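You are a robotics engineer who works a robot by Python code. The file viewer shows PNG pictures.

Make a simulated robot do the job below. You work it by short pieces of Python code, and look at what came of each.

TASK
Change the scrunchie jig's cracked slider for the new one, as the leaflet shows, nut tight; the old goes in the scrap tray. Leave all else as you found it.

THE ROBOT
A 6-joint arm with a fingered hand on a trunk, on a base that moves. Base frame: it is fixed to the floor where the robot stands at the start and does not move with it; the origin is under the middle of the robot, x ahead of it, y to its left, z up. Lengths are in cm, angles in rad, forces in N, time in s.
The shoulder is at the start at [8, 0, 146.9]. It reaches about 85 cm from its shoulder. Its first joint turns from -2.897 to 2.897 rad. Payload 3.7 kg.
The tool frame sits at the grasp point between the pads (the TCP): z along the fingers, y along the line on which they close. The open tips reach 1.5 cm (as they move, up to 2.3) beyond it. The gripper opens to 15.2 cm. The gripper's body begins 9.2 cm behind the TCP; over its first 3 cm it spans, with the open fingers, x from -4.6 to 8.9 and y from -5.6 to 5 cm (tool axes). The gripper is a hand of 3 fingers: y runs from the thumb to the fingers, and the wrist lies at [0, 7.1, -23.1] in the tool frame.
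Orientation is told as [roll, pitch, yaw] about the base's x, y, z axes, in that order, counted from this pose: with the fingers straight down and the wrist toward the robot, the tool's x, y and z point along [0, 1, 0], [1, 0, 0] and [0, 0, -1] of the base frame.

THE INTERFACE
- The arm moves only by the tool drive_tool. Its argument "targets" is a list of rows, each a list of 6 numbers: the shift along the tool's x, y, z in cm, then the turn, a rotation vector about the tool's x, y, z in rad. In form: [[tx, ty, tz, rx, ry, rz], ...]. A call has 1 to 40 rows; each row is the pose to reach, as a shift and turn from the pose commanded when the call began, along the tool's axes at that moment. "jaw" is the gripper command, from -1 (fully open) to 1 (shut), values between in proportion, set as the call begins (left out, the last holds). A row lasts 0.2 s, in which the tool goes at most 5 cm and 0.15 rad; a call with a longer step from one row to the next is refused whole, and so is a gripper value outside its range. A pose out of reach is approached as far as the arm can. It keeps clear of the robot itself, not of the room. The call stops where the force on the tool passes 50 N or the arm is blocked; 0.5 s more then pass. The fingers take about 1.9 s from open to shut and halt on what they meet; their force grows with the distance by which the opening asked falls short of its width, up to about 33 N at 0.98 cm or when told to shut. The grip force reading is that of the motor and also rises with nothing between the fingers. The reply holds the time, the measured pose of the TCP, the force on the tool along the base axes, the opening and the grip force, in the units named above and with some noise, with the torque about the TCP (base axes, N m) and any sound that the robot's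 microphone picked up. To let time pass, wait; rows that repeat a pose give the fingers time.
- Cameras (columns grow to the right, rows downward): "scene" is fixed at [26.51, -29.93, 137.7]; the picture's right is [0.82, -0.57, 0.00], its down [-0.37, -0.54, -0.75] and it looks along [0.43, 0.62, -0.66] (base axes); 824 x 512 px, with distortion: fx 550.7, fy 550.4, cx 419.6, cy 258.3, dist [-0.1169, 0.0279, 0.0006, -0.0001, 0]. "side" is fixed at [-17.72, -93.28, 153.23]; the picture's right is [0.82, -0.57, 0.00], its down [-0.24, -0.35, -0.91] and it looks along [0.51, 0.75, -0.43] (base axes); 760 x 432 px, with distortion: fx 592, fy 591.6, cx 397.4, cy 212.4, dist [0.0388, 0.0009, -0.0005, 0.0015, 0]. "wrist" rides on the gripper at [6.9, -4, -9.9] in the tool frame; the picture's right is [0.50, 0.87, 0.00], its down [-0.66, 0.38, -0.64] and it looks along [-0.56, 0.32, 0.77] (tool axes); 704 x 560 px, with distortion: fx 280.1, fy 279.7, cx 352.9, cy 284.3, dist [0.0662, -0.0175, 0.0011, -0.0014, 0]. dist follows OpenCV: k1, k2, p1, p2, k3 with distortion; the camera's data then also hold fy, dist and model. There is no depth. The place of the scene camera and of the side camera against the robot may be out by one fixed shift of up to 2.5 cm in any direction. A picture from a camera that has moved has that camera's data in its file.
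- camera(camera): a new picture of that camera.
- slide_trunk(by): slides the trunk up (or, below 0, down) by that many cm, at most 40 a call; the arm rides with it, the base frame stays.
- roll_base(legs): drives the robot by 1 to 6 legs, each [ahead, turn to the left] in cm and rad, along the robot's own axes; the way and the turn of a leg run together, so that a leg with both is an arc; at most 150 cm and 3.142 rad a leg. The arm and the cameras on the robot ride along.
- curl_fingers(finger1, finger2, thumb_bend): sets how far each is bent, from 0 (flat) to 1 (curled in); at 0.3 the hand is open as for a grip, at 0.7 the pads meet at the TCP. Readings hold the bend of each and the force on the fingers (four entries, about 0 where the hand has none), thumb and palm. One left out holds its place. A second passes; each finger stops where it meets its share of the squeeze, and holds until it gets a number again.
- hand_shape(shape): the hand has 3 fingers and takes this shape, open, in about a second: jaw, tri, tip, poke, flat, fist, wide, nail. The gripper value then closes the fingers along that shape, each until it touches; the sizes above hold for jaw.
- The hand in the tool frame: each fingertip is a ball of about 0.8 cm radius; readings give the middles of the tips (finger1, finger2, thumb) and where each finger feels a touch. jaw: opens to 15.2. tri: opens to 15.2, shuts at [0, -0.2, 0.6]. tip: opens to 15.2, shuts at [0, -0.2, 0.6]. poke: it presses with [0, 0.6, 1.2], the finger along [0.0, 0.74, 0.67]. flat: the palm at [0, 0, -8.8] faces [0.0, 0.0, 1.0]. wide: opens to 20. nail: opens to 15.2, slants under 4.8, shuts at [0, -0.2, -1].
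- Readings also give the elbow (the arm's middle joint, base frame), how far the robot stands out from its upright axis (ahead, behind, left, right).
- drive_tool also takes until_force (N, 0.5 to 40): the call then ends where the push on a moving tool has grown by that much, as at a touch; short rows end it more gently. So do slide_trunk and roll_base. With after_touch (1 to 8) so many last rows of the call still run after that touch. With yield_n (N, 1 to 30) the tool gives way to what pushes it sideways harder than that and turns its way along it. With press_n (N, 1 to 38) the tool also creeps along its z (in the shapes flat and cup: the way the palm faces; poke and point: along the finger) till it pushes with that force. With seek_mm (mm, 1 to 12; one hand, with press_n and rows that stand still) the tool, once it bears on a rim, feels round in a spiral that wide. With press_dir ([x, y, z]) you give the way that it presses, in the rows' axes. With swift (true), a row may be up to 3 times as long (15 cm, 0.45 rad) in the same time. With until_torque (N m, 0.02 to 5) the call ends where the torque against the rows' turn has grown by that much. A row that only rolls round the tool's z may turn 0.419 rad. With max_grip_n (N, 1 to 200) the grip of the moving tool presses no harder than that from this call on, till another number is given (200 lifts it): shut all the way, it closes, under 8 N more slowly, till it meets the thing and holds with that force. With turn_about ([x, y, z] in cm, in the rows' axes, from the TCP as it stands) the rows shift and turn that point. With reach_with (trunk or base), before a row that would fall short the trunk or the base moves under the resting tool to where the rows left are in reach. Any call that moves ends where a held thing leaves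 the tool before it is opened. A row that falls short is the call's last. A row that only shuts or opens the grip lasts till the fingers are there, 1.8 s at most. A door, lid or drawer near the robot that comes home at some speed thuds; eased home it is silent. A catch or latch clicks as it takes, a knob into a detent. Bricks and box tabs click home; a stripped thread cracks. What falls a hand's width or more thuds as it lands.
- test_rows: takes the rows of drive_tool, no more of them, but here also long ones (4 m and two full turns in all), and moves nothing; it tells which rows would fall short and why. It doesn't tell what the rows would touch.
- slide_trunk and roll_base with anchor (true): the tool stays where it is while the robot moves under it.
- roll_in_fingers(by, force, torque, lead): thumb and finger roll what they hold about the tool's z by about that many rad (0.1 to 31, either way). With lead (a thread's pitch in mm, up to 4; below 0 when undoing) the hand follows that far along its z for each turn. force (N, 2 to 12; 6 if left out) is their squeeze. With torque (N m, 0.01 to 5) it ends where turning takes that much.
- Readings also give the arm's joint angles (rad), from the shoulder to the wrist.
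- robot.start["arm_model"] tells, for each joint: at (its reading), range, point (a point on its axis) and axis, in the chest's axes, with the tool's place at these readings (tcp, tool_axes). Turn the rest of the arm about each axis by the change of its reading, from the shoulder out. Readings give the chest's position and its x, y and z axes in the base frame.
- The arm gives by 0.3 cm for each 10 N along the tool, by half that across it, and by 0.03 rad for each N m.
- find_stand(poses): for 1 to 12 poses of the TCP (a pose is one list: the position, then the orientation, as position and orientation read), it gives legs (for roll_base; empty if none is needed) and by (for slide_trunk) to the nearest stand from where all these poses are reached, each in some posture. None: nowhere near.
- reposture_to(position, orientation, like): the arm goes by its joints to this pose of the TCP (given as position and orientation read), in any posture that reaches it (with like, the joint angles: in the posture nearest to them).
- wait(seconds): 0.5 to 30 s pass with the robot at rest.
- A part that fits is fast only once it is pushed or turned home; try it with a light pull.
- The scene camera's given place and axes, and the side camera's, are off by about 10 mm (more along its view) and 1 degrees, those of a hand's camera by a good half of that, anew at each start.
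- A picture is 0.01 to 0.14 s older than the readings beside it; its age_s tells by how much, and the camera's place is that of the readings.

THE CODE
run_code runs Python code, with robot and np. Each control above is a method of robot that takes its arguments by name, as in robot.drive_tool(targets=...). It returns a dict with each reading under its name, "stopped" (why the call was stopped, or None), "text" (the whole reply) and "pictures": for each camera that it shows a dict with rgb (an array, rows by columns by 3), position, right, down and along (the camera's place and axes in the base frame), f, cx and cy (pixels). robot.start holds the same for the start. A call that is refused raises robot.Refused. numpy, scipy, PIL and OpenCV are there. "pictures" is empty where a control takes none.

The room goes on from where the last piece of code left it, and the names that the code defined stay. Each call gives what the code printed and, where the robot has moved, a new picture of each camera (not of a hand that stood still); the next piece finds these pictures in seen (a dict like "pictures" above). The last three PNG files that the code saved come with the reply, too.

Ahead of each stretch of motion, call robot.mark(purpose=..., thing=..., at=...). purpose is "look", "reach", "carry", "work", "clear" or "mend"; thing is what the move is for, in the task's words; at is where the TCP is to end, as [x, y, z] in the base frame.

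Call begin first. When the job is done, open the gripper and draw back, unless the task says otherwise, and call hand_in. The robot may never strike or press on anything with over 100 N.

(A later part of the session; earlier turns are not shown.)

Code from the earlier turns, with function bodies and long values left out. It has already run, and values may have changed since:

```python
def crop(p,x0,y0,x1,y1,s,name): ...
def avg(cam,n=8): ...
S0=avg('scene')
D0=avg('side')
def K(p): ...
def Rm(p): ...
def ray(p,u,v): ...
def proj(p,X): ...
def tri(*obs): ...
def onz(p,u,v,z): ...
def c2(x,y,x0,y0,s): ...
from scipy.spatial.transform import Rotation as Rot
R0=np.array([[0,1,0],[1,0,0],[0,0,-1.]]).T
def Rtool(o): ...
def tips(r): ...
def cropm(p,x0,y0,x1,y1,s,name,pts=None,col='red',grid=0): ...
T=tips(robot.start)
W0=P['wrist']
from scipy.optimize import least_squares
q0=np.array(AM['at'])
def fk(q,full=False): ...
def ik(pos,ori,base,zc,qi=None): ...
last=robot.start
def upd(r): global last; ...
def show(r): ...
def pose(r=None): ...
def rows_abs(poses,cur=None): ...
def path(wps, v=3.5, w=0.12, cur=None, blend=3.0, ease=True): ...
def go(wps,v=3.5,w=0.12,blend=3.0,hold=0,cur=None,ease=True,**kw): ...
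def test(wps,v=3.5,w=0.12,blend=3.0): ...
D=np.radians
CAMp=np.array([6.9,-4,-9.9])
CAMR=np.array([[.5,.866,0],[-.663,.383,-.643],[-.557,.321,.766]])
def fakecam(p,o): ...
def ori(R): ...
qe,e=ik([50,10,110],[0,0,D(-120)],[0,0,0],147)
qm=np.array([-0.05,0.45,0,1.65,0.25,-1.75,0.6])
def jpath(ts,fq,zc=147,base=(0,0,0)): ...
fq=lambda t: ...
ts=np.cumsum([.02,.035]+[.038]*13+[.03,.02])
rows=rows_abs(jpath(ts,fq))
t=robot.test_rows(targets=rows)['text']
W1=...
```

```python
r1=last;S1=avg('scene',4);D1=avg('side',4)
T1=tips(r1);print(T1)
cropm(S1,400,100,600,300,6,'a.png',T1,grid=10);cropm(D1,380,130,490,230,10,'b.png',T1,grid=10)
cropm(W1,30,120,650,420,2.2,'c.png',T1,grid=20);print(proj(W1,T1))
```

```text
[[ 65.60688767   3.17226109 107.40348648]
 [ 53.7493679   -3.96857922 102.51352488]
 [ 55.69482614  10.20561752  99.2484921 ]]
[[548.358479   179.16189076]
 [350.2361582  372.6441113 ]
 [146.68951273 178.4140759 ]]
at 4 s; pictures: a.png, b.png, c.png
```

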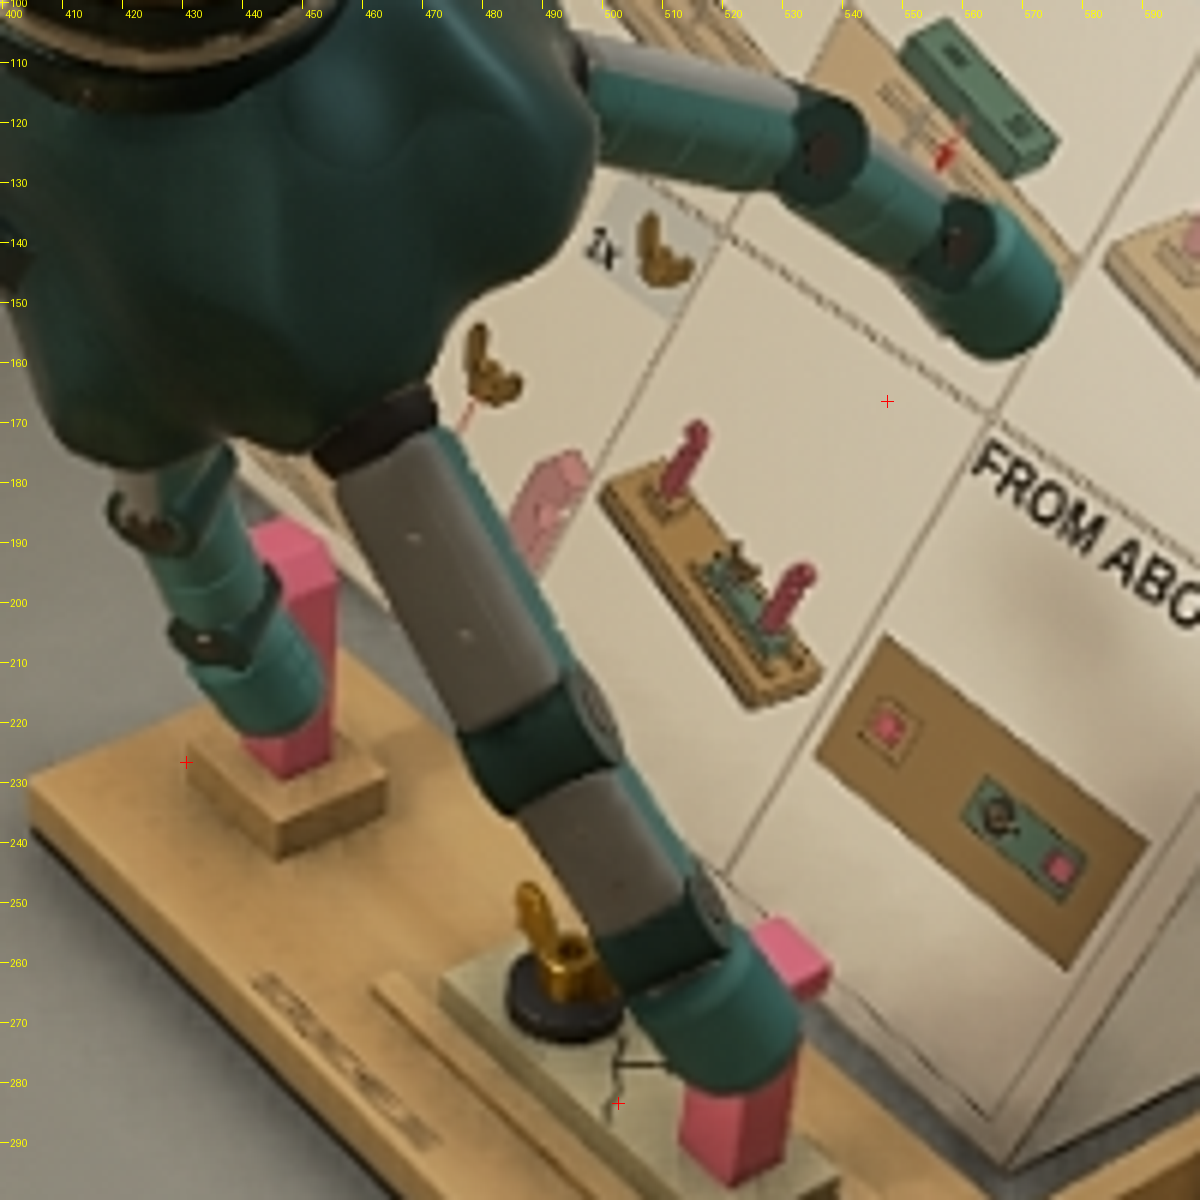

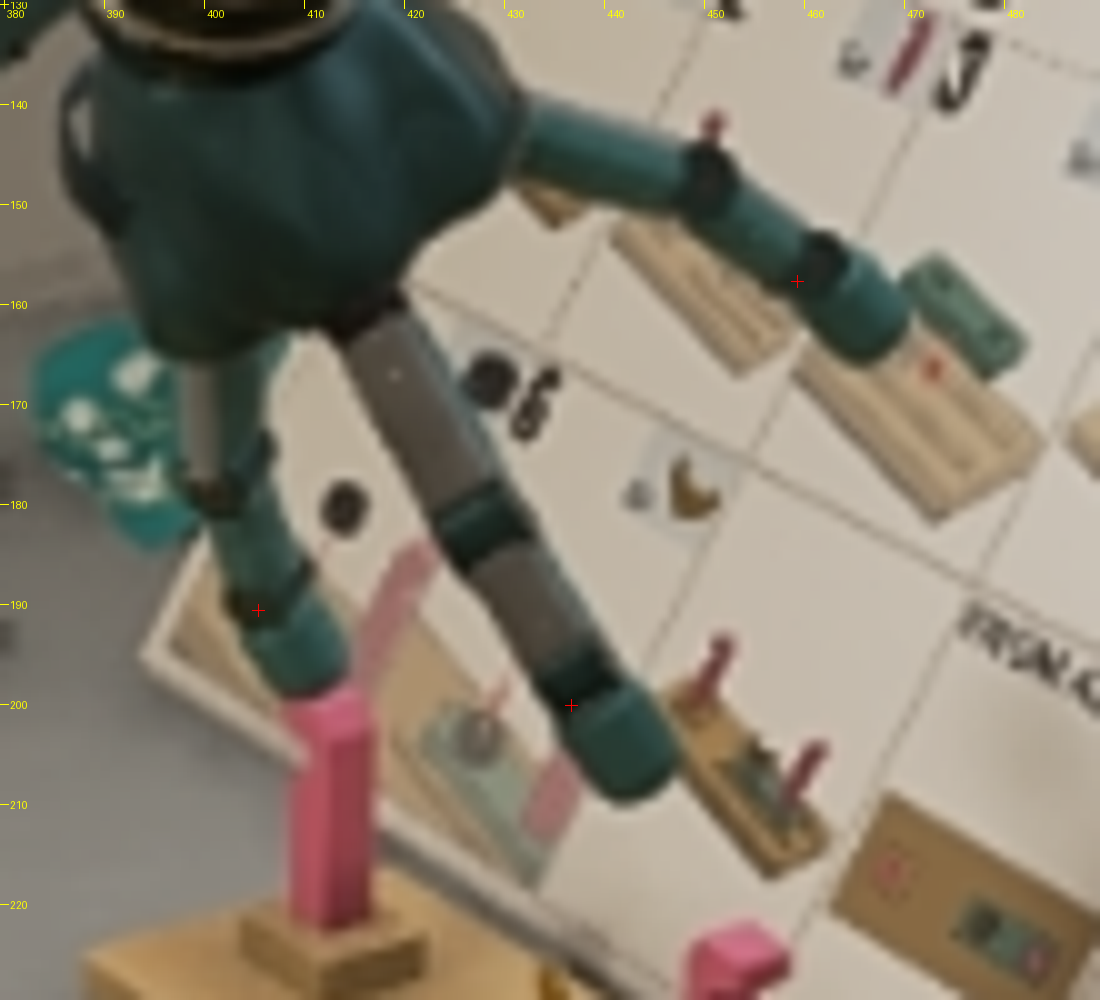

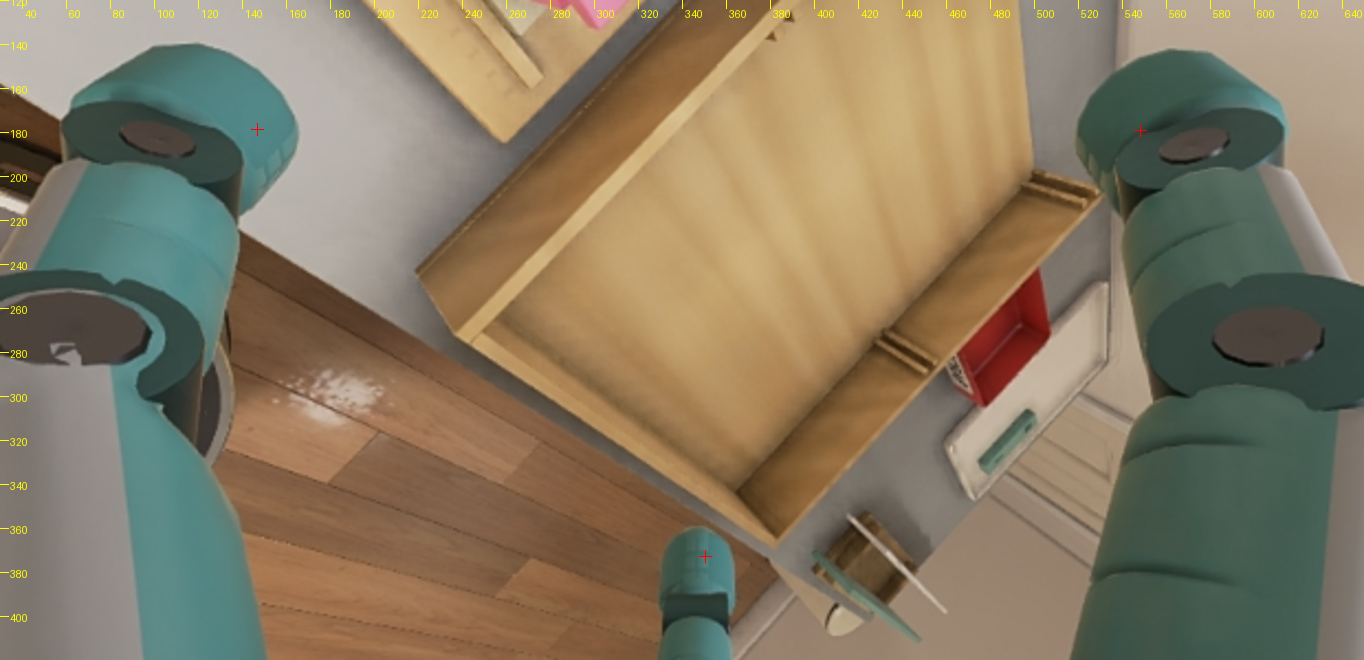

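```python
IM={'S':(S0,'S'),'D':(D0,'D'),'W0':(W0,'W'),'W1':(W1,'W')}
def corr(p,x):
    R=Rm(p); c=dict(p); c['position']=np.array(p['position'],float)+R.T@x[:3]
    R2=Rot.from_rotvec(x[3:6]).as_matrix()@R; c['right'],c['down'],c['along']=R2; return c
KNOWN=[('S',T[2],(240,491),2),('S',T[1],(376.5,483),2),('S',T1[0],(565.5,149.5),2),('S',T1[1],(521,270),2),('S',T1[2],(444,212.5),2),
('D',T[2],(302,326.5),1.2),('D',T[1],(373.5,323.5),1.2),('D',T[0],(339,291.5),1.2),('D',T1[0],(465.5,161),1.2),('D',T1[1],(442,204.5),1.2),('D',T1[2],(409.5,194.5),1.2),
('W1',T1[1],(346.5,374),3)]
OBS={'nut':{'S':(494.5,257.7),'W1':(208,10.3),'D':(438.3,231)},
'p2_tipN':{'S':(528.3,265.5),'W1':(301.5,132.5)},'p2_tipF':{'S':(538,260.3),'W1':(316,117.5)},
'p2_topN':{'S':(520.2,256.5),'W1':(288.7,111.7)},'p2_topF':{'S':(529.8,252),'W1':(304.7,95.7)},
'p2_botNL':{'S':(512.8,290),'W1':(251.5,97.3)},'p2_botNR':{'S':(521.3,297.7),'W1':(265.3,117.5)},
'crack':{'S':(502.2,277),'W1':(226.8,54.7)},'sl_NR':{'S':(520.3,305.6),'W1':(266.5,135.8)},
'railN':{'S':(524,323.3),'W1':(270.7,159.7)},'leafBR':{'S':(567,294.5),'W1':(320,62.5)},'leafBRin':{'S':(564,286),'W1':(321,50)},
'drFLt':{'S':(480.5,353),'W1':(237,273),'D':(428,261)},'drFLb':{'S':(478,388),'W1':(219,244),'D':(427.3,285)},
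'drFRt':{'D':(540,340),'W1':(383,368)},'scrapFR':{'D':(728,363.5),'W1':(477,304)},'dishFL':{'D':(751,408),'W1':(459,322)},'drBRt':{'D':(679,276),'W1':(530,208)},
'leafTL':{'S':c2(355,5,400,0,4),'D':c2(204,46,370,90,3)},'leafTR':{'S':c2(1175,383,400,0,4),'D':c2(499,157,370,90,3)},
'leafBL':{'S':c2(62,627,400,0,4),'D':(393.5,195.3)},'bdFL':{'S':(404.6,231),'D':(388,226)},'p1top':{'S':c2(338,118,390,170,6),'D':c2(128,328,370,90,3)},
'drBLt':{'S':(703,228),'D':c2(562,387,370,90,3)}}
SAMEZ=[['drFLt','drFRt','drBRt','drBLt'],['p2_botNL','p2_botNR','crack','sl_NR'],['leafTL','leafTR'],['leafBL','leafBR'],['p2_tipN','p2_tipF','p2_topN','p2_topF']]
def fproj(p,X):
    c=(np.asarray(X)-p['position'])@np.array([p['right'],p['down'],p['along']]).T
    x=c[...,0]/c[...,2];y=c[...,1]/c[...,2];r=x*x+y*y;k1,k2,p1,p2,k3=p['dist'];g=1+k1*r+k2*r*r
    return np.stack([p['f']*(x*g+2*p1*x*y+p2*(r+2*x*x))+p['cx'],p['fy']*(y*g+p1*(r+2*y*y)+2*p2*x*y)+p['cy']],-1)
GR={'S':(1.6,.015),'D':(1.6,.015),'W':(.5,.009)}
def BA(verbose=True,posesig=(.04,.0015)):
    global CX,PTS,CAM
    gs=list(GR);names=list(OBS);ws=[k for k in IM if IM[k][1]=='W']
    X0=np.array([tri(*[(IM[c][0],*uv[:2]) for c,uv in OBS[n].items()])[0] for n in names])
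    ng=6*len(gs);nw=6*len(ws)
    def cams(x):
        C={}
        for k,(p,g) in IM.items():
            y=x[6*gs.index(g):6*gs.index(g)+6].copy()
            if k in ws: y=y+x[ng+6*ws.index(k):ng+6*ws.index(k)+6]
            C[k]=corr(p,y)
        return C
    def f(x,det=False):
        C=cams(x);X=dict(zip(names,x[ng+nw:].reshape(-1,3)));r=[];dd={}
        for n in names:
            for c,uv in OBS[n].items():
                e=fproj(C[c],X[n])-uv[:2];r+=list(e/(uv[2] if len(uv)>2 else .8));dd[n,c]=e
        for i,(c,Y,uv,s) in enumerate(KNOWN):
            e=fproj(C[c],Y)-uv;r+=list(e/s);dd['K%d'%i,c]=e
        for g in SAMEZ:
            z=np.array([X[n][2] for n in g]);r+=list((z-z.mean())/.1)
        for i,g in enumerate(gs): r+=list(x[6*i:6*i+3]/GR[g][0])+list(x[6*i+3:6*i+6]/GR[g][1])
        for i in range(len(ws)): r+=list(x[ng+6*i:ng+6*i+3]/posesig[0])+list(x[ng+6*i+3:ng+6*i+6]/posesig[1])
        for fn in EXTRA: r+=list(fn(X,C))
        return dd if det else np.array(r)
    s=least_squares(f,np.r_[np.zeros(ng+nw),X0.ravel()],loss='soft_l1',f_scale=2)
    CX={g:s.x[6*i:6*i+6] for i,g in enumerate(gs)};PTS=dict(zip(names,s.x[ng+nw:].reshape(-1,3)));CAM=cams(s.x)
    sd=np.sqrt(np.diag(np.linalg.pinv(s.jac.T@s.jac)))
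    if verbose:
        for i,g in enumerate(gs): print(g,CX[g].round(3),sd[6*i:6*i+6].round(3))
        dd=f(s.x,True)
        for i,n in enumerate(names): print(n,PTS[n].round(2),sd[ng+nw+3*i:ng+nw+3*i+3].round(2),{c:round(float(np.linalg.norm(dd[n,c])),1) for c in OBS[n]})
        print({k:v.round(1).tolist() for k,v in dd.items() if k[0][0]=='K'})
EXTRA=[]
BA()
```

```text
S [-0.915  0.445  1.222  0.016  0.011 -0.009] [0.384 0.433 0.246 0.007 0.006 0.004]
D [-6.150e-01  1.700e-02  2.098e+00 -8.000e-03  3.000e-03  1.000e-03] [0.767 0.706 0.595 0.005 0.006 0.003]
W [ 0.149 -0.163  0.376  0.007 -0.003 -0.004] [0.146 0.225 0.221 0.007 0.004 0.005]
nut [64.75 11.   87.21] [0.21 0.23 0.27] {'S': 0.1, 'W1': 0.1, 'D': 0.5}
p2_tipN [63.85  4.13 91.58] [0.19 0.18 0.2 ] {'S': 0.7, 'W1': 0.2}
p2_tipF [65.34  4.1  91.61] [0.2  0.18 0.2 ] {'S': 0.5, 'W1': 0.3}
p2_topN [63.92  5.65 91.71] [0.19 0.18 0.2 ] {'S': 0.5, 'W1': 0.2}
p2_topF [65.43  5.58 91.71] [0.2  0.19 0.21] {'S': 0.5, 'W1': 0.2}
p2_botNL [63.98  6.16 85.5 ] [0.2  0.2  0.25] {'S': 0.2, 'W1': 0.1}
p2_botNR [63.89  4.55 85.48] [0.2  0.19 0.25] {'S': 0.6, 'W1': 0.4}
crack [64.45  8.83 85.5 ] [0.2  0.22 0.26] {'S': 0.1, 'W1': 0.0}
sl_NR [62.97  3.59 85.47] [0.19 0.19 0.24] {'S': 0.2, 'W1': 0.1}
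railN [62.04  1.67 84.44] [0.18 0.18 0.25] {'S': 0.2, 'W1': 0.2}
leafBR [71.89  3.39 82.3 ] [0.28 0.22 0.32] {'S': 0.1, 'W1': 0.0}
leafBRin [72.07  4.25 83.2 ] [0.29 0.22 0.32] {'S': 0.6, 'W1': 0.4}
drFLt [52.3  -1.26 88.58] [0.13 0.15 0.18] {'S': 0.6, 'W1': 0.3, 'D': 1.0}
drFLb [52.38 -1.28 82.08] [0.14 0.17 0.22] {'S': 0.4, 'W1': 0.3, 'D': 0.6}
drFRt [ 51.72 -35.    88.55] [0.28 0.28 0.21] {'D': 0.9, 'W1': 1.0}
scrapFR [ 76.42 -54.84  85.69] [0.44 0.34 0.31] {'D': 0.3, 'W1': 0.4}
dishFL [ 71.88 -61.46  83.14] [0.47 0.36 0.35] {'D': 0.8, 'W1': 1.6}
drBRt [ 91.55 -35.69  88.54] [0.41 0.33 0.21] {'D': 0.3, 'W1': 0.1}
leafTL [ 90.    44.49 108.09] [1.13 1.37 0.43] {'S': 0.2, 'D': 0.5}
leafTR [ 87.14   2.6  108.1 ] [0.88 0.55 0.41] {'S': 0.2, 'D': 0.4}
leafBL [74.84 45.22 82.31] [0.49 0.69 0.35] {'S': 0.4, 'D': 0.6}
bdFL [60.5  26.75 83.38] [0.55 0.85 0.71] {'S': 0.1, 'D': 0.2}
p1top [65.29 22.76 91.45] [0.68 0.89 0.7 ] {'S': 0.2, 'D': 0.4}
drBLt [92.12 -2.45 88.56] [0.46 0.32 0.21] {'S': 0.1, 'D': 0.2}
{('K0', 'S'): [0.4, -0.7], ('K1', 'S'): [-1.8, -0.6], ('K2', 'S'): [-0.5, 0.2], ('K3', 'S'): [0.4, -0.7], ('K4', 'S'): [1.1, 0.3], ('K5', 'D'): [0.5, -0.2], ('K6', 'D'): [-0.5, -0.3], ('K7', 'D'): [-0.2, 0.7], ('K8', 'D'): [-0.5, 0.8], ('K9', 'D'): [0.3, 0.3], ('K10', 'D'): [0.6, 0.6], ('K11', 'W1'): [0.9, 0.9]}
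at 4 s; pictures: none, as the robot has not moved
```

```python
S,Dd,Wa=CAM['S'],CAM['D'],CAM['W1']
print('new slider top corners',[onz(Wa,u,v,83.5) for u,v in [(476.5,332),(479,335.5),(500.3,312),(499,308)]],'holes',onz(Wa,496.7,314,83.5),onz(Wa,484,328,83.5))
print('dish rim',[onz(Wa,u,v,83.2) for u,v in [(460,322),(472.5,347),(533,284),(533,248)]])
print('scrap top',[onz(Dd,u,v,85.7) for u,v in [(644,317),(674.5,301.5),(730,364),(759,343)]],onz(Wa,507,271,85.7))
print('table edge',[onz(Wa,u,v,82) for u,v in [(140,226),(380,375),(0,140)]],[onz(S,u,v,82) for u,v in [(388,322),(440,395),(520,490),(243,133)]])
print('cards',[tri((Dd,*a),(Wa,*b)) for a,b in [((659,387.5),(416,354)),((636,401.5),(400,371))]],onz(Wa,460,398,90),onz(Wa,448,411,90))
print('leg foot',onz(S,327,375,0),onz(Dd,319,387,0),onz(CAM['W0'],297,318,0))
print('board',[onz(Wa,u,v,84.1) for u,v in [(258.7,184.3),(328.2,112.5),(150,76)]],onz(S,404.6,231,84.1),onz(S,450,211,84.1))
print('slider',[onz(S,u,v,85.5) for u,v in [(472.8,263),(520.3,305.6),(539.3,295.8)]])
print('washer',[onz(Wa,u,v,86.0) for u,v in [(178,5),(228.5,17),(210,42.5)]], 'wing',tri((S,502,260),(Wa,233,38)))
print('post1',onz(S,447.5,229.3,85.3))
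cropm(W0,0,0,704,560,1.5,'a.png',grid=50)
```

```text
new slider top corners [array([ 74.59, -74.38,  83.5 ]), array([ 74.86, -78.05,  83.5 ]), array([ 84.61, -78.08,  83.5 ]), array([ 84.5 , -74.86,  83.5 ])] holes [ 83.15 -76.9   83.5 ] [ 77.4  -76.88  83.5 ]
dish rim [array([ 71.69, -61.02,  83.2 ]), array([ 71.33, -81.65,  83.2 ]), array([ 99.81, -84.01,  83.2 ]), array([100.09, -63.7 ,  83.2 ])]
scrap top [array([ 76.57, -38.55,  85.7 ]), array([ 86.34, -38.6 ,  85.7 ]), array([ 76.45, -55.13,  85.7 ]), array([ 86.45, -54.8 ,  85.7 ])] [ 87.27 -54.93  85.7 ]
table edge [array([49.77,  4.7 , 82.  ]), array([ 48.41, -49.62,  82.  ]), array([50.01, 13.26, 82.  ])] [array([49.24, 13.6 , 82.  ]), array([48.19,  0.49, 82.  ]), array([ 48.08, -13.64,  82.  ]), array([51.86, 74.17, 82.  ])]
cards [(array([ 58.92, -52.04,  85.42]), [1.75, 1.75]), (array([ 53.48, -51.76,  85.25]), [1.66, 1.66])] [ 56.85 -81.41  90.  ] [ 51.66 -80.85  90.  ]
leg foot [57.46 69.93  0.  ] [57.07 69.54  0.  ] [ 55.11 -85.49   0.  ]
board [array([59.66,  0.82, 84.1 ]), array([69.39,  0.6 , 84.1 ]), array([59.63, 10.68, 84.1 ])] [60.05 25.98 84.1 ] [68.62 26.01 84.1 ]
slider [array([62.97, 13.29, 85.5 ]), array([62.91,  3.55, 85.5 ]), array([66.08,  3.41, 85.5 ])]
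washer [array([63.76, 11.97, 86.  ]), array([65.94, 10.07, 86.  ]), array([63.91,  9.89, 86.  ])] wing (array([64.75,  9.49, 87.95]), [0.05, 0.05])
post1 [64.66 21.39 85.3 ]
at 4 s; pictures: a.png
```

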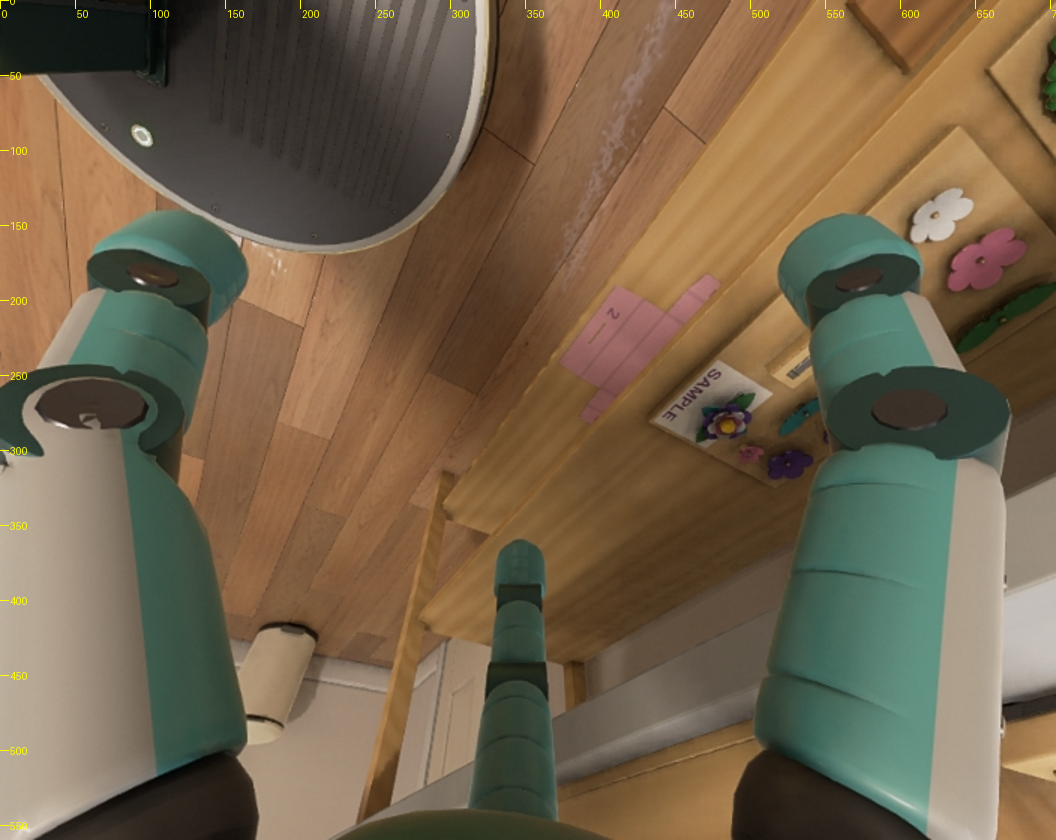

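```python
A_=(18,-2.8,-1.5);B_=(22,-56,-1.5)
for zc in (140,136,132):
    print('A zc',zc)
    for nm,p,ys in [('stud',(64.7,11),(-60,-90,-120,120,150,180)),('post',(64.7,5.3),(-90,-120,120,150)),('put1',(54.5,8),(-90,150)),('put2',(54.5,22),(-90,150))]:
        print('  ',nm,[(y,[ik([*p,z],[0,0,D(y)],A_,zc)[1] for z in (82.5,92,102)]) for y in ys])
for zc in (136,130,125,120):
    print('B zc',zc,[(nm,[ik([*p,z],[0,0,D(y)],B_,zc)[1] for z in (83,92,102)]) for nm,p,y in [('scrap',(81,-47),-120),('new',(79.6,-76.5),-150)]])
p,o=pose();qi=np.array(last['joint angles'])
for b in [(5,0,0),(10,0,0),(15,0,0),(16.5,-.4,-.5),(17.5,-1.4,-1.),(18,-2.8,-1.5)]:
    qi,e=ik(p,o,b,147,qi);print(b,qi,e)
```

```text
A zc 140
   stud [(-60, [1.19, 0.0, 0.0]), (-90, [0.0, 0.0, 0.0]), (-120, [0.0, 0.0, 0.0]), (120, [0.54, 0.0, 0.0]), (150, [0.0, 0.0, 0.0]), (180, [0.0, 0.0, 0.0])]
   post [(-90, [0.0, 0.0, 0.0]), (-120, [0.0, 0.0, 0.0]), (120, [0.0, 0.0, 0.0]), (150, [0.0, 0.0, 0.0])]
   put1 [(-90, [0.0, 0.0, 0.0]), (150, [0.0, 0.0, 0.0])]
   put2 [(-90, [0.0, 0.0, 0.0]), (150, [0.0, 0.0, 0.0])]
A zc 136
   stud [(-60, [0.0, 0.0, 1.89]), (-90, [0.0, 0.0, 0.0]), (-120, [0.0, 0.0, 0.0]), (120, [0.0, 0.0, 0.15]), (150, [0.0, 0.0, 0.0]), (180, [0.0, 0.0, 0.0])]
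   post [(-90, [0.0, 0.0, 0.0]), (-120, [0.0, 0.0, 0.0]), (120, [0.0, 0.0, 0.24]), (150, [0.0, 0.0, 0.0])]
   put1 [(-90, [0.0, 0.0, 1.01]), (150, [0.0, 0.0, 0.37])]
   put2 [(-90, [0.0, 0.0, 0.0]), (150, [0.0, 0.0, 0.0])]
A zc 132
   stud [(-60, [0.0, 0.0, 3.61]), (-90, [0.0, 0.0, 0.0]), (-120, [0.0, 0.0, 0.0]), (120, [0.0, 0.0, 1.88]), (150, [0.0, 0.0, 0.0]), (180, [0.0, 0.0, 0.0])]
   post [(-90, [0.0, 0.0, 0.59]), (-120, [0.0, 0.0, 0.0]), (120, [0.0, 0.0, 2.0]), (150, [0.0, 0.0, 0.0])]
   put1 [(-90, [0.0, 0.0, 2.93]), (150, [0.0, 0.0, 2.37])]
   put2 [(-90, [0.0, 0.0, 0.0]), (150, [0.0, 0.0, 0.96])]
B zc 136 [('scrap', [2.04, 0.0, 0.0]), ('new', [0.37, 0.0, 0.0])]
B zc 130 [('scrap', [0.11, 0.0, 0.0]), ('new', [0.0, 0.0, 0.0])]
B zc 125 [('scrap', [0.0, 0.0, 0.0]), ('new', [0.0, 0.0, 0.0])]
B zc 120 [('scrap', [0.0, 0.0, 0.0]), ('new', [0.0, 0.0, 0.0])]
(5, 0, 0) [-0.09  0.25  0.    1.88  0.34 -1.89  1.24] 0.0
(10, 0, 0) [-0.11  0.12  0.    2.07  0.35 -1.94  1.27] 0.0
(15, 0, 0) [-0.13 -0.01  0.    2.23  0.34 -1.96  1.3 ] 0.0
(16.5, -0.4, -0.5) [-0.79 -0.    0.    2.22  0.29 -1.92  1.43] 0.0
(17.5, -1.4, -1.0) [-1.4   0.08  0.    2.13  0.25 -1.88  1.51] 0.0
(18, -2.8, -1.5) [-1.94  0.18  0.    1.98  0.24 -1.84  1.53] 0.0
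at 4 s; pictures: none, as the robot has not moved
```

```python
robot.mark(purpose='reach',thing='scrunchie jig',at=[58,3,104])
r=upd(robot.roll_base(legs=[[15,0],[4.5,-1.5]],anchor=True));show(r);print(r['text'])
```

```text
{'stopped': None, 'clock': 19.6, 'position': [58.18, 3.2, 103.49], 'orientation': [0.383, -0.465, -1.22], 'contact_force': [0.0, -0.2, -0.4], 'moment': [0.0, 0.0, 0.01], 'grip_width': 15.19, 'finger_force': 0.0, 'finger forces': [0.0, 0.0, 0.0, 0.0, 0.0, 0.1], 'fingertips': [[7.32, 4.17, 0.62], [-7.36, 4.18, 0.58], [0.01, -8.51, 0.57]], 'joint angles': [-1.936, 0.187, 0.0, 1.984, 0.241, -1.841, 1.545], 'robot x, y, heading': [17.95, -2.91, -1.501], 'chest position': [18.04, -2.81, 146.88]}
clock: 19.6
position: [58.18, 3.2, 103.49]
orientation: [0.383, -0.465, -1.22]
contact_force: [0.0, -0.2, -0.4]
moment: [0.0, 0.0, 0.01]
grip_width: 15.19
finger_force: 0.0
shape: jaw
bend: [0.3, 0.3, 0.3]
finger forces: [0.0, 0.0, 0.0, 0.0, 0.0, 0.1]
fingertips: [[7.32, 4.17, 0.62], [-7.36, 4.18, 0.58], [0.01, -8.51, 0.57]]
joint angles: [-1.936, 0.187, 0.0, 1.984, 0.241, -1.841, 1.545]
elbow: [27.62, -6.46, 113.83]
trunk travel left (down, up): [-83.0, 1.0]
robot x, y, heading: [17.95, -2.91, -1.501]
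stands out: [26.8, 26.8, 49.2, 30.4]
chest position: [18.04, -2.81, 146.88]
chest axes: [[0.071, -0.9975, 0.0], [0.9975, 0.071, 0.0], [0.0, 0.0, 1.0]]
at 20 s; pictures: scene, wrist, side
```

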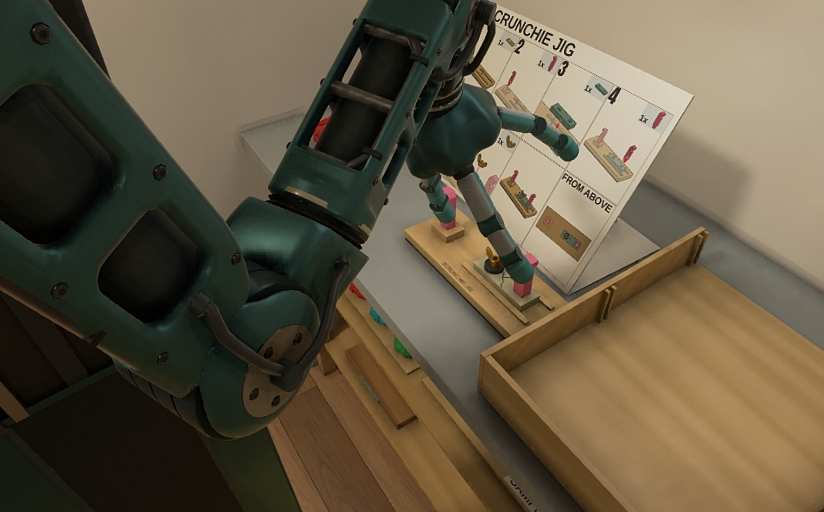

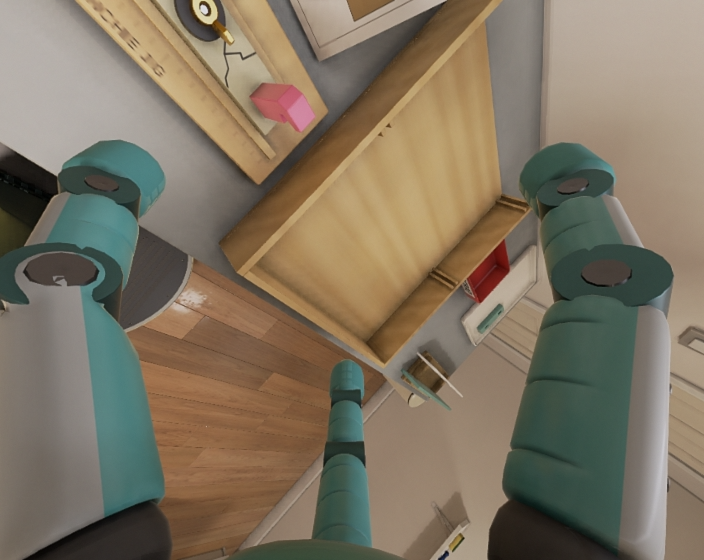

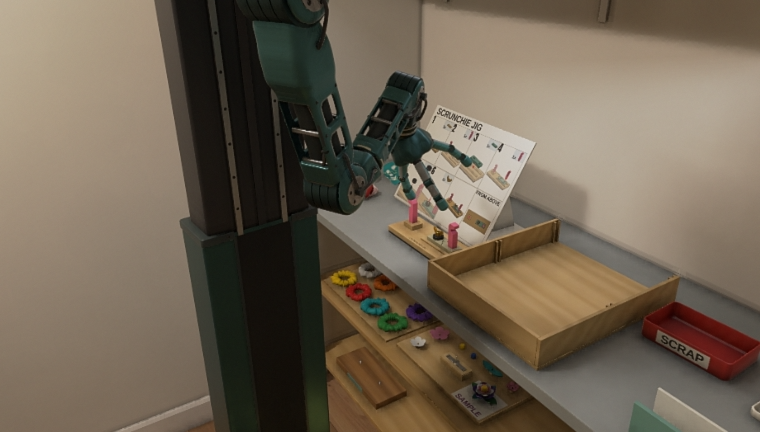

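```python
YJ=D(-1.0)  # jig's yaw, first guess
robot.mark(purpose='reach',thing="slider's post",at=[64.7,6,98])
test([[64.7,6,108,D(-90)+YJ]])
r=go([[64.7,6,108,D(-90)+YJ]]);show(r);r2=r
W2=avg('wrist',5);S2=avg('scene',3)
r=upd(robot.slide_trunk(by=-10));show(r);r3=r
W3=avg('wrist',5);S3=avg('scene',3)
cropm(W2,150,0,550,330,3.5,'a.png',grid=20);cropm(W3,100,0,600,400,3,'b.png',grid=20)
```

```text
8 every row is in reach
fingertips at the last pose, as now bent (base frame): [[71.9, 1.6, 107.5], [57.3, 1.9, 107.5], [64.9, 14.4, 107.5]]
{'stopped': None, 'clock': 21.8, 'position': [64.62, 6.03, 108.14], 'orientation': [0.0, 0.001, -1.59], 'contact_force': [0.0, 0.2, 0.8], 'moment': [0.02, -0.01, -0.01], 'grip_width': 15.19, 'finger_force': 0.1, 'finger forces': [0.0, 0.0, 0.0, 0.0, 0.1, 0.0], 'fingertips': [[7.32, 4.17, 0.62], [-7.36, 4.18, 0.58], [0.01, -8.51, 0.57]], 'joint angles': [-1.707, 0.613, 0.0, 1.485, 0.705, -1.834, 2.082], 'robot x, y, heading': [17.95, -2.91, -1.501], 'chest position': [18.04, -2.79, 146.88]}
{'stopped': None, 'clock': 23.6, 'position': [64.83, 6.0, 98.2], 'orientation': [0.002, 0.001, -1.59], 'contact_force': [-0.6, 0.9, -0.3], 'moment': [0.04, -0.01, 0.0], 'grip_width': 15.19, 'finger_force': 0.1, 'finger forces': [0.0, 0.0, 0.1, 0.0, 0.0, 0.0], 'fingertips': [[7.32, 4.17, 0.62], [-7.36, 4.18, 0.58], [0.01, -8.51, 0.57]], 'joint angles': [-1.707, 0.613, 0.0, 1.485, 0.705, -1.833, 2.08], 'robot x, y, heading': [17.95, -2.91, -1.501], 'chest position': [18.08, -2.8, 137.06]}
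at 24 s; pictures: scene, wrist, side, a.png, b.png
```

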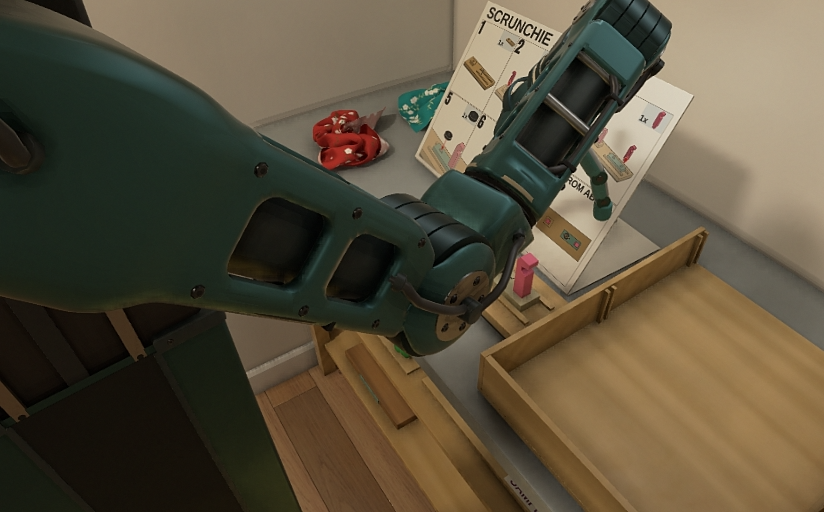

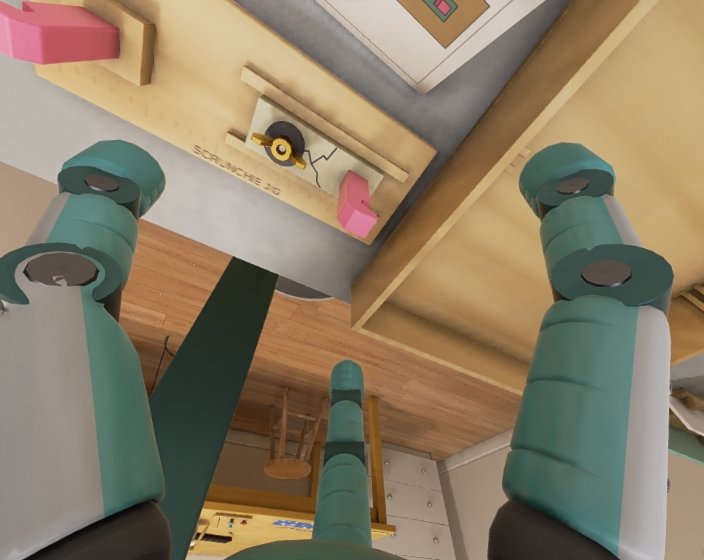

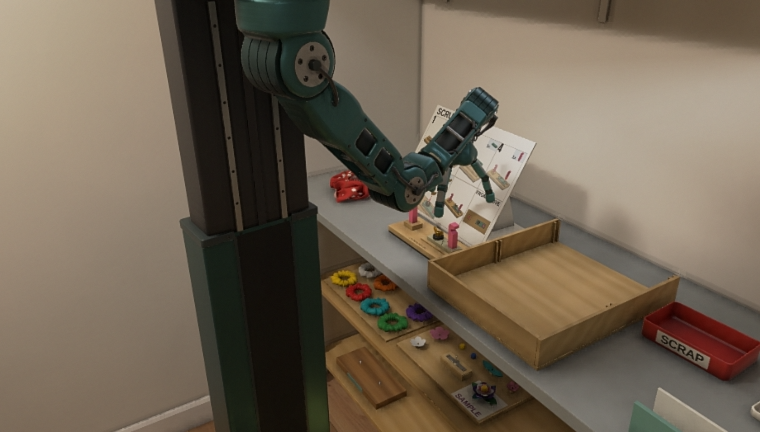

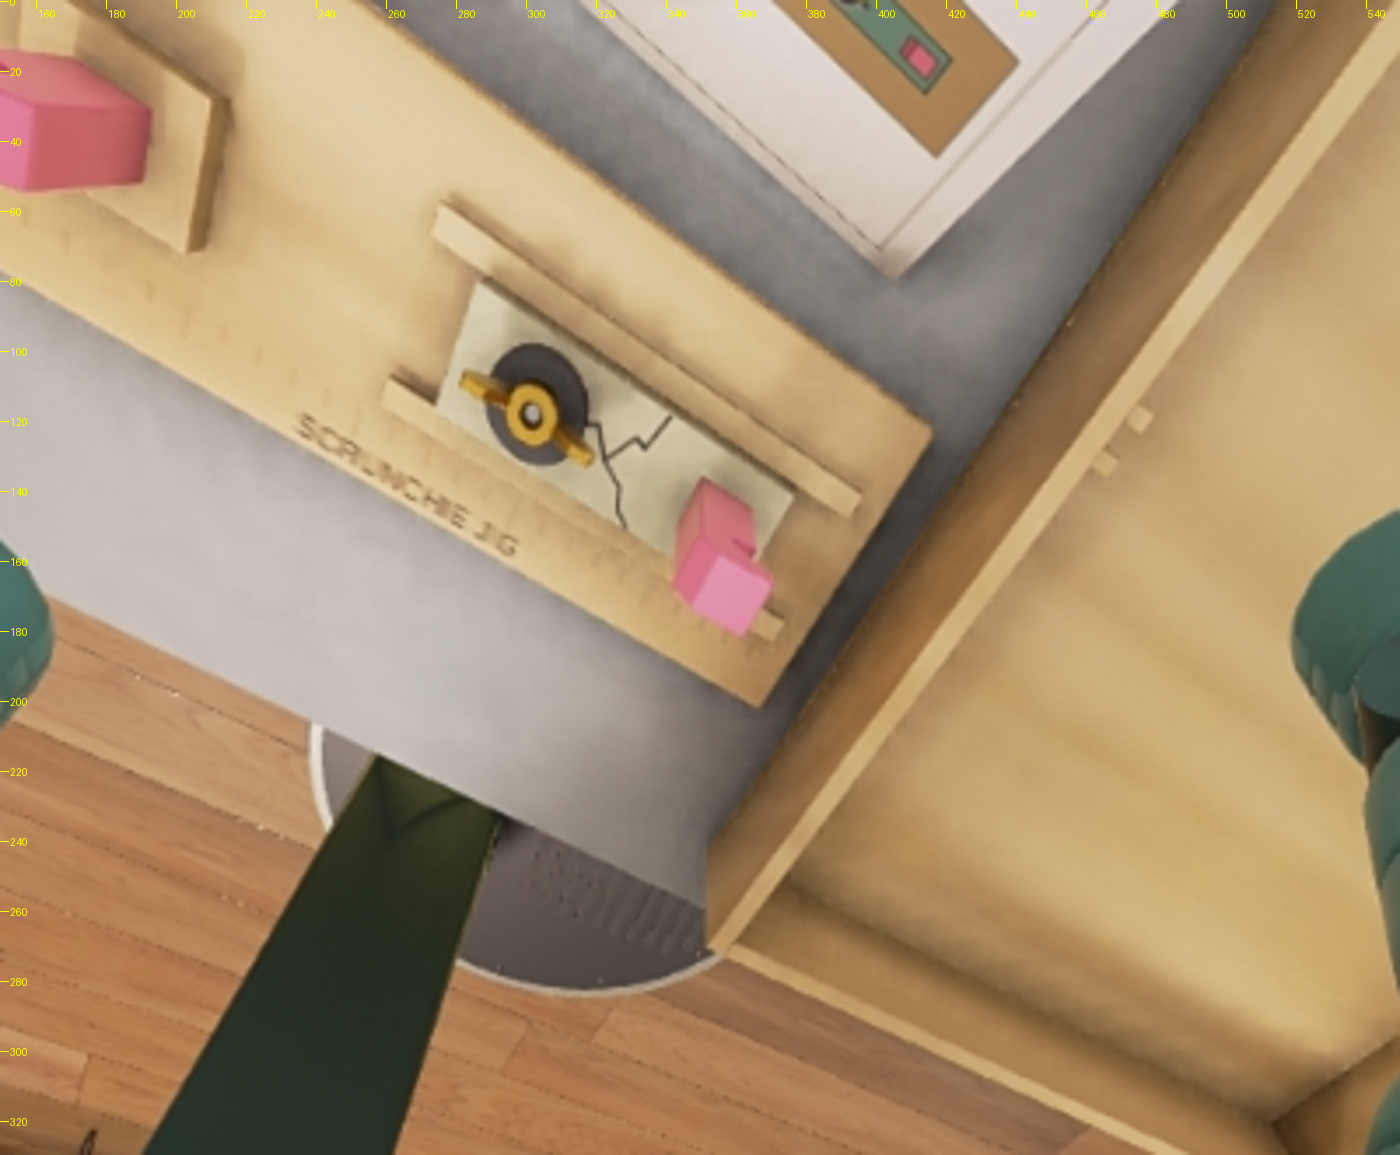

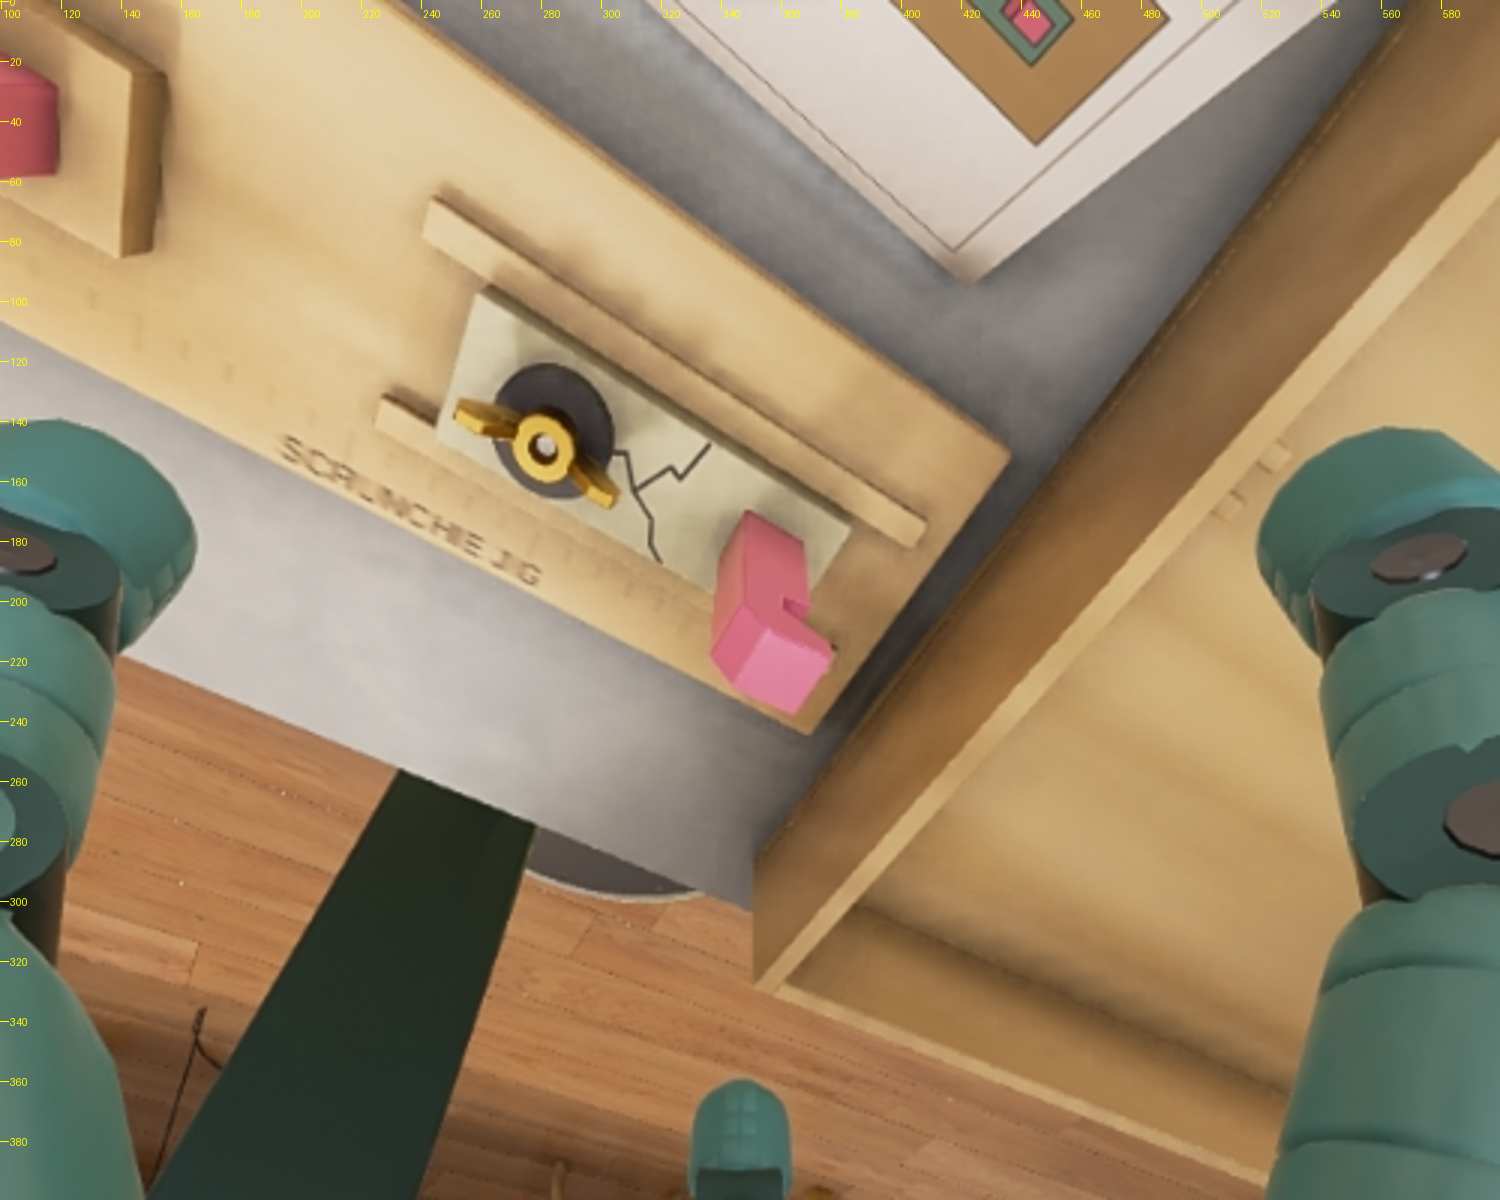

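```python
def avg(cam,n=8):
    global last
    rs=[robot.camera(camera=cam) for i in range(n)]
    ps=[r['pictures'][cam] for r in rs]
    p=dict(ps[-1]); p['rgb']=np.clip(np.mean([q['rgb'].astype(float) for q in ps],0)+.5,0,255).astype(np.uint8)
    for k in ('position','right','down','along'): p[k]=np.mean([q[k] for q in ps],0)
    p['sd']=np.std([q['position'] for q in ps],0)
    if 'position' in rs[0]:
        p['tcp']=np.mean([r['position'] for r in rs],0);p['ori']=np.mean([r['orientation'] for r in rs],0);p['tsd']=np.std([r['position'] for r in rs],0)
        p['force']=np.mean([r['contact_force'] for r in rs],0)
    return p
print(W3['position'])
W3=avg('wrist',10);print({k:v for k,v in W3.items() if k!='rgb'})
cropm(W3,220,50,450,260,6,'a.png',grid=10);cropm(W2,250,45,430,210,7,'b.png',grid=10)
```

```text
[ 71.77   9.91 108.11]
{'position': array([ 71.77,   9.91, 108.11]), 'right': array([ 4.826e-01, -8.758e-01, -2.000e-04]), 'down': array([-0.6705, -0.3697,  0.6432]), 'along': array([-0.5634, -0.3103, -0.7657]), 'f': 280.1, 'cx': 352.9, 'cy': 284.3, 'fy': 279.7, 'dist': array([ 0.0662, -0.0175,  0.0011, -0.0014,  0.    ]), 'model': 'radial', 'age_s': 0.03, 'sd': array([0.00000000e+00, 1.77635684e-15, 1.42108547e-14])}
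at 24 s; pictures: a.png, b.png
```

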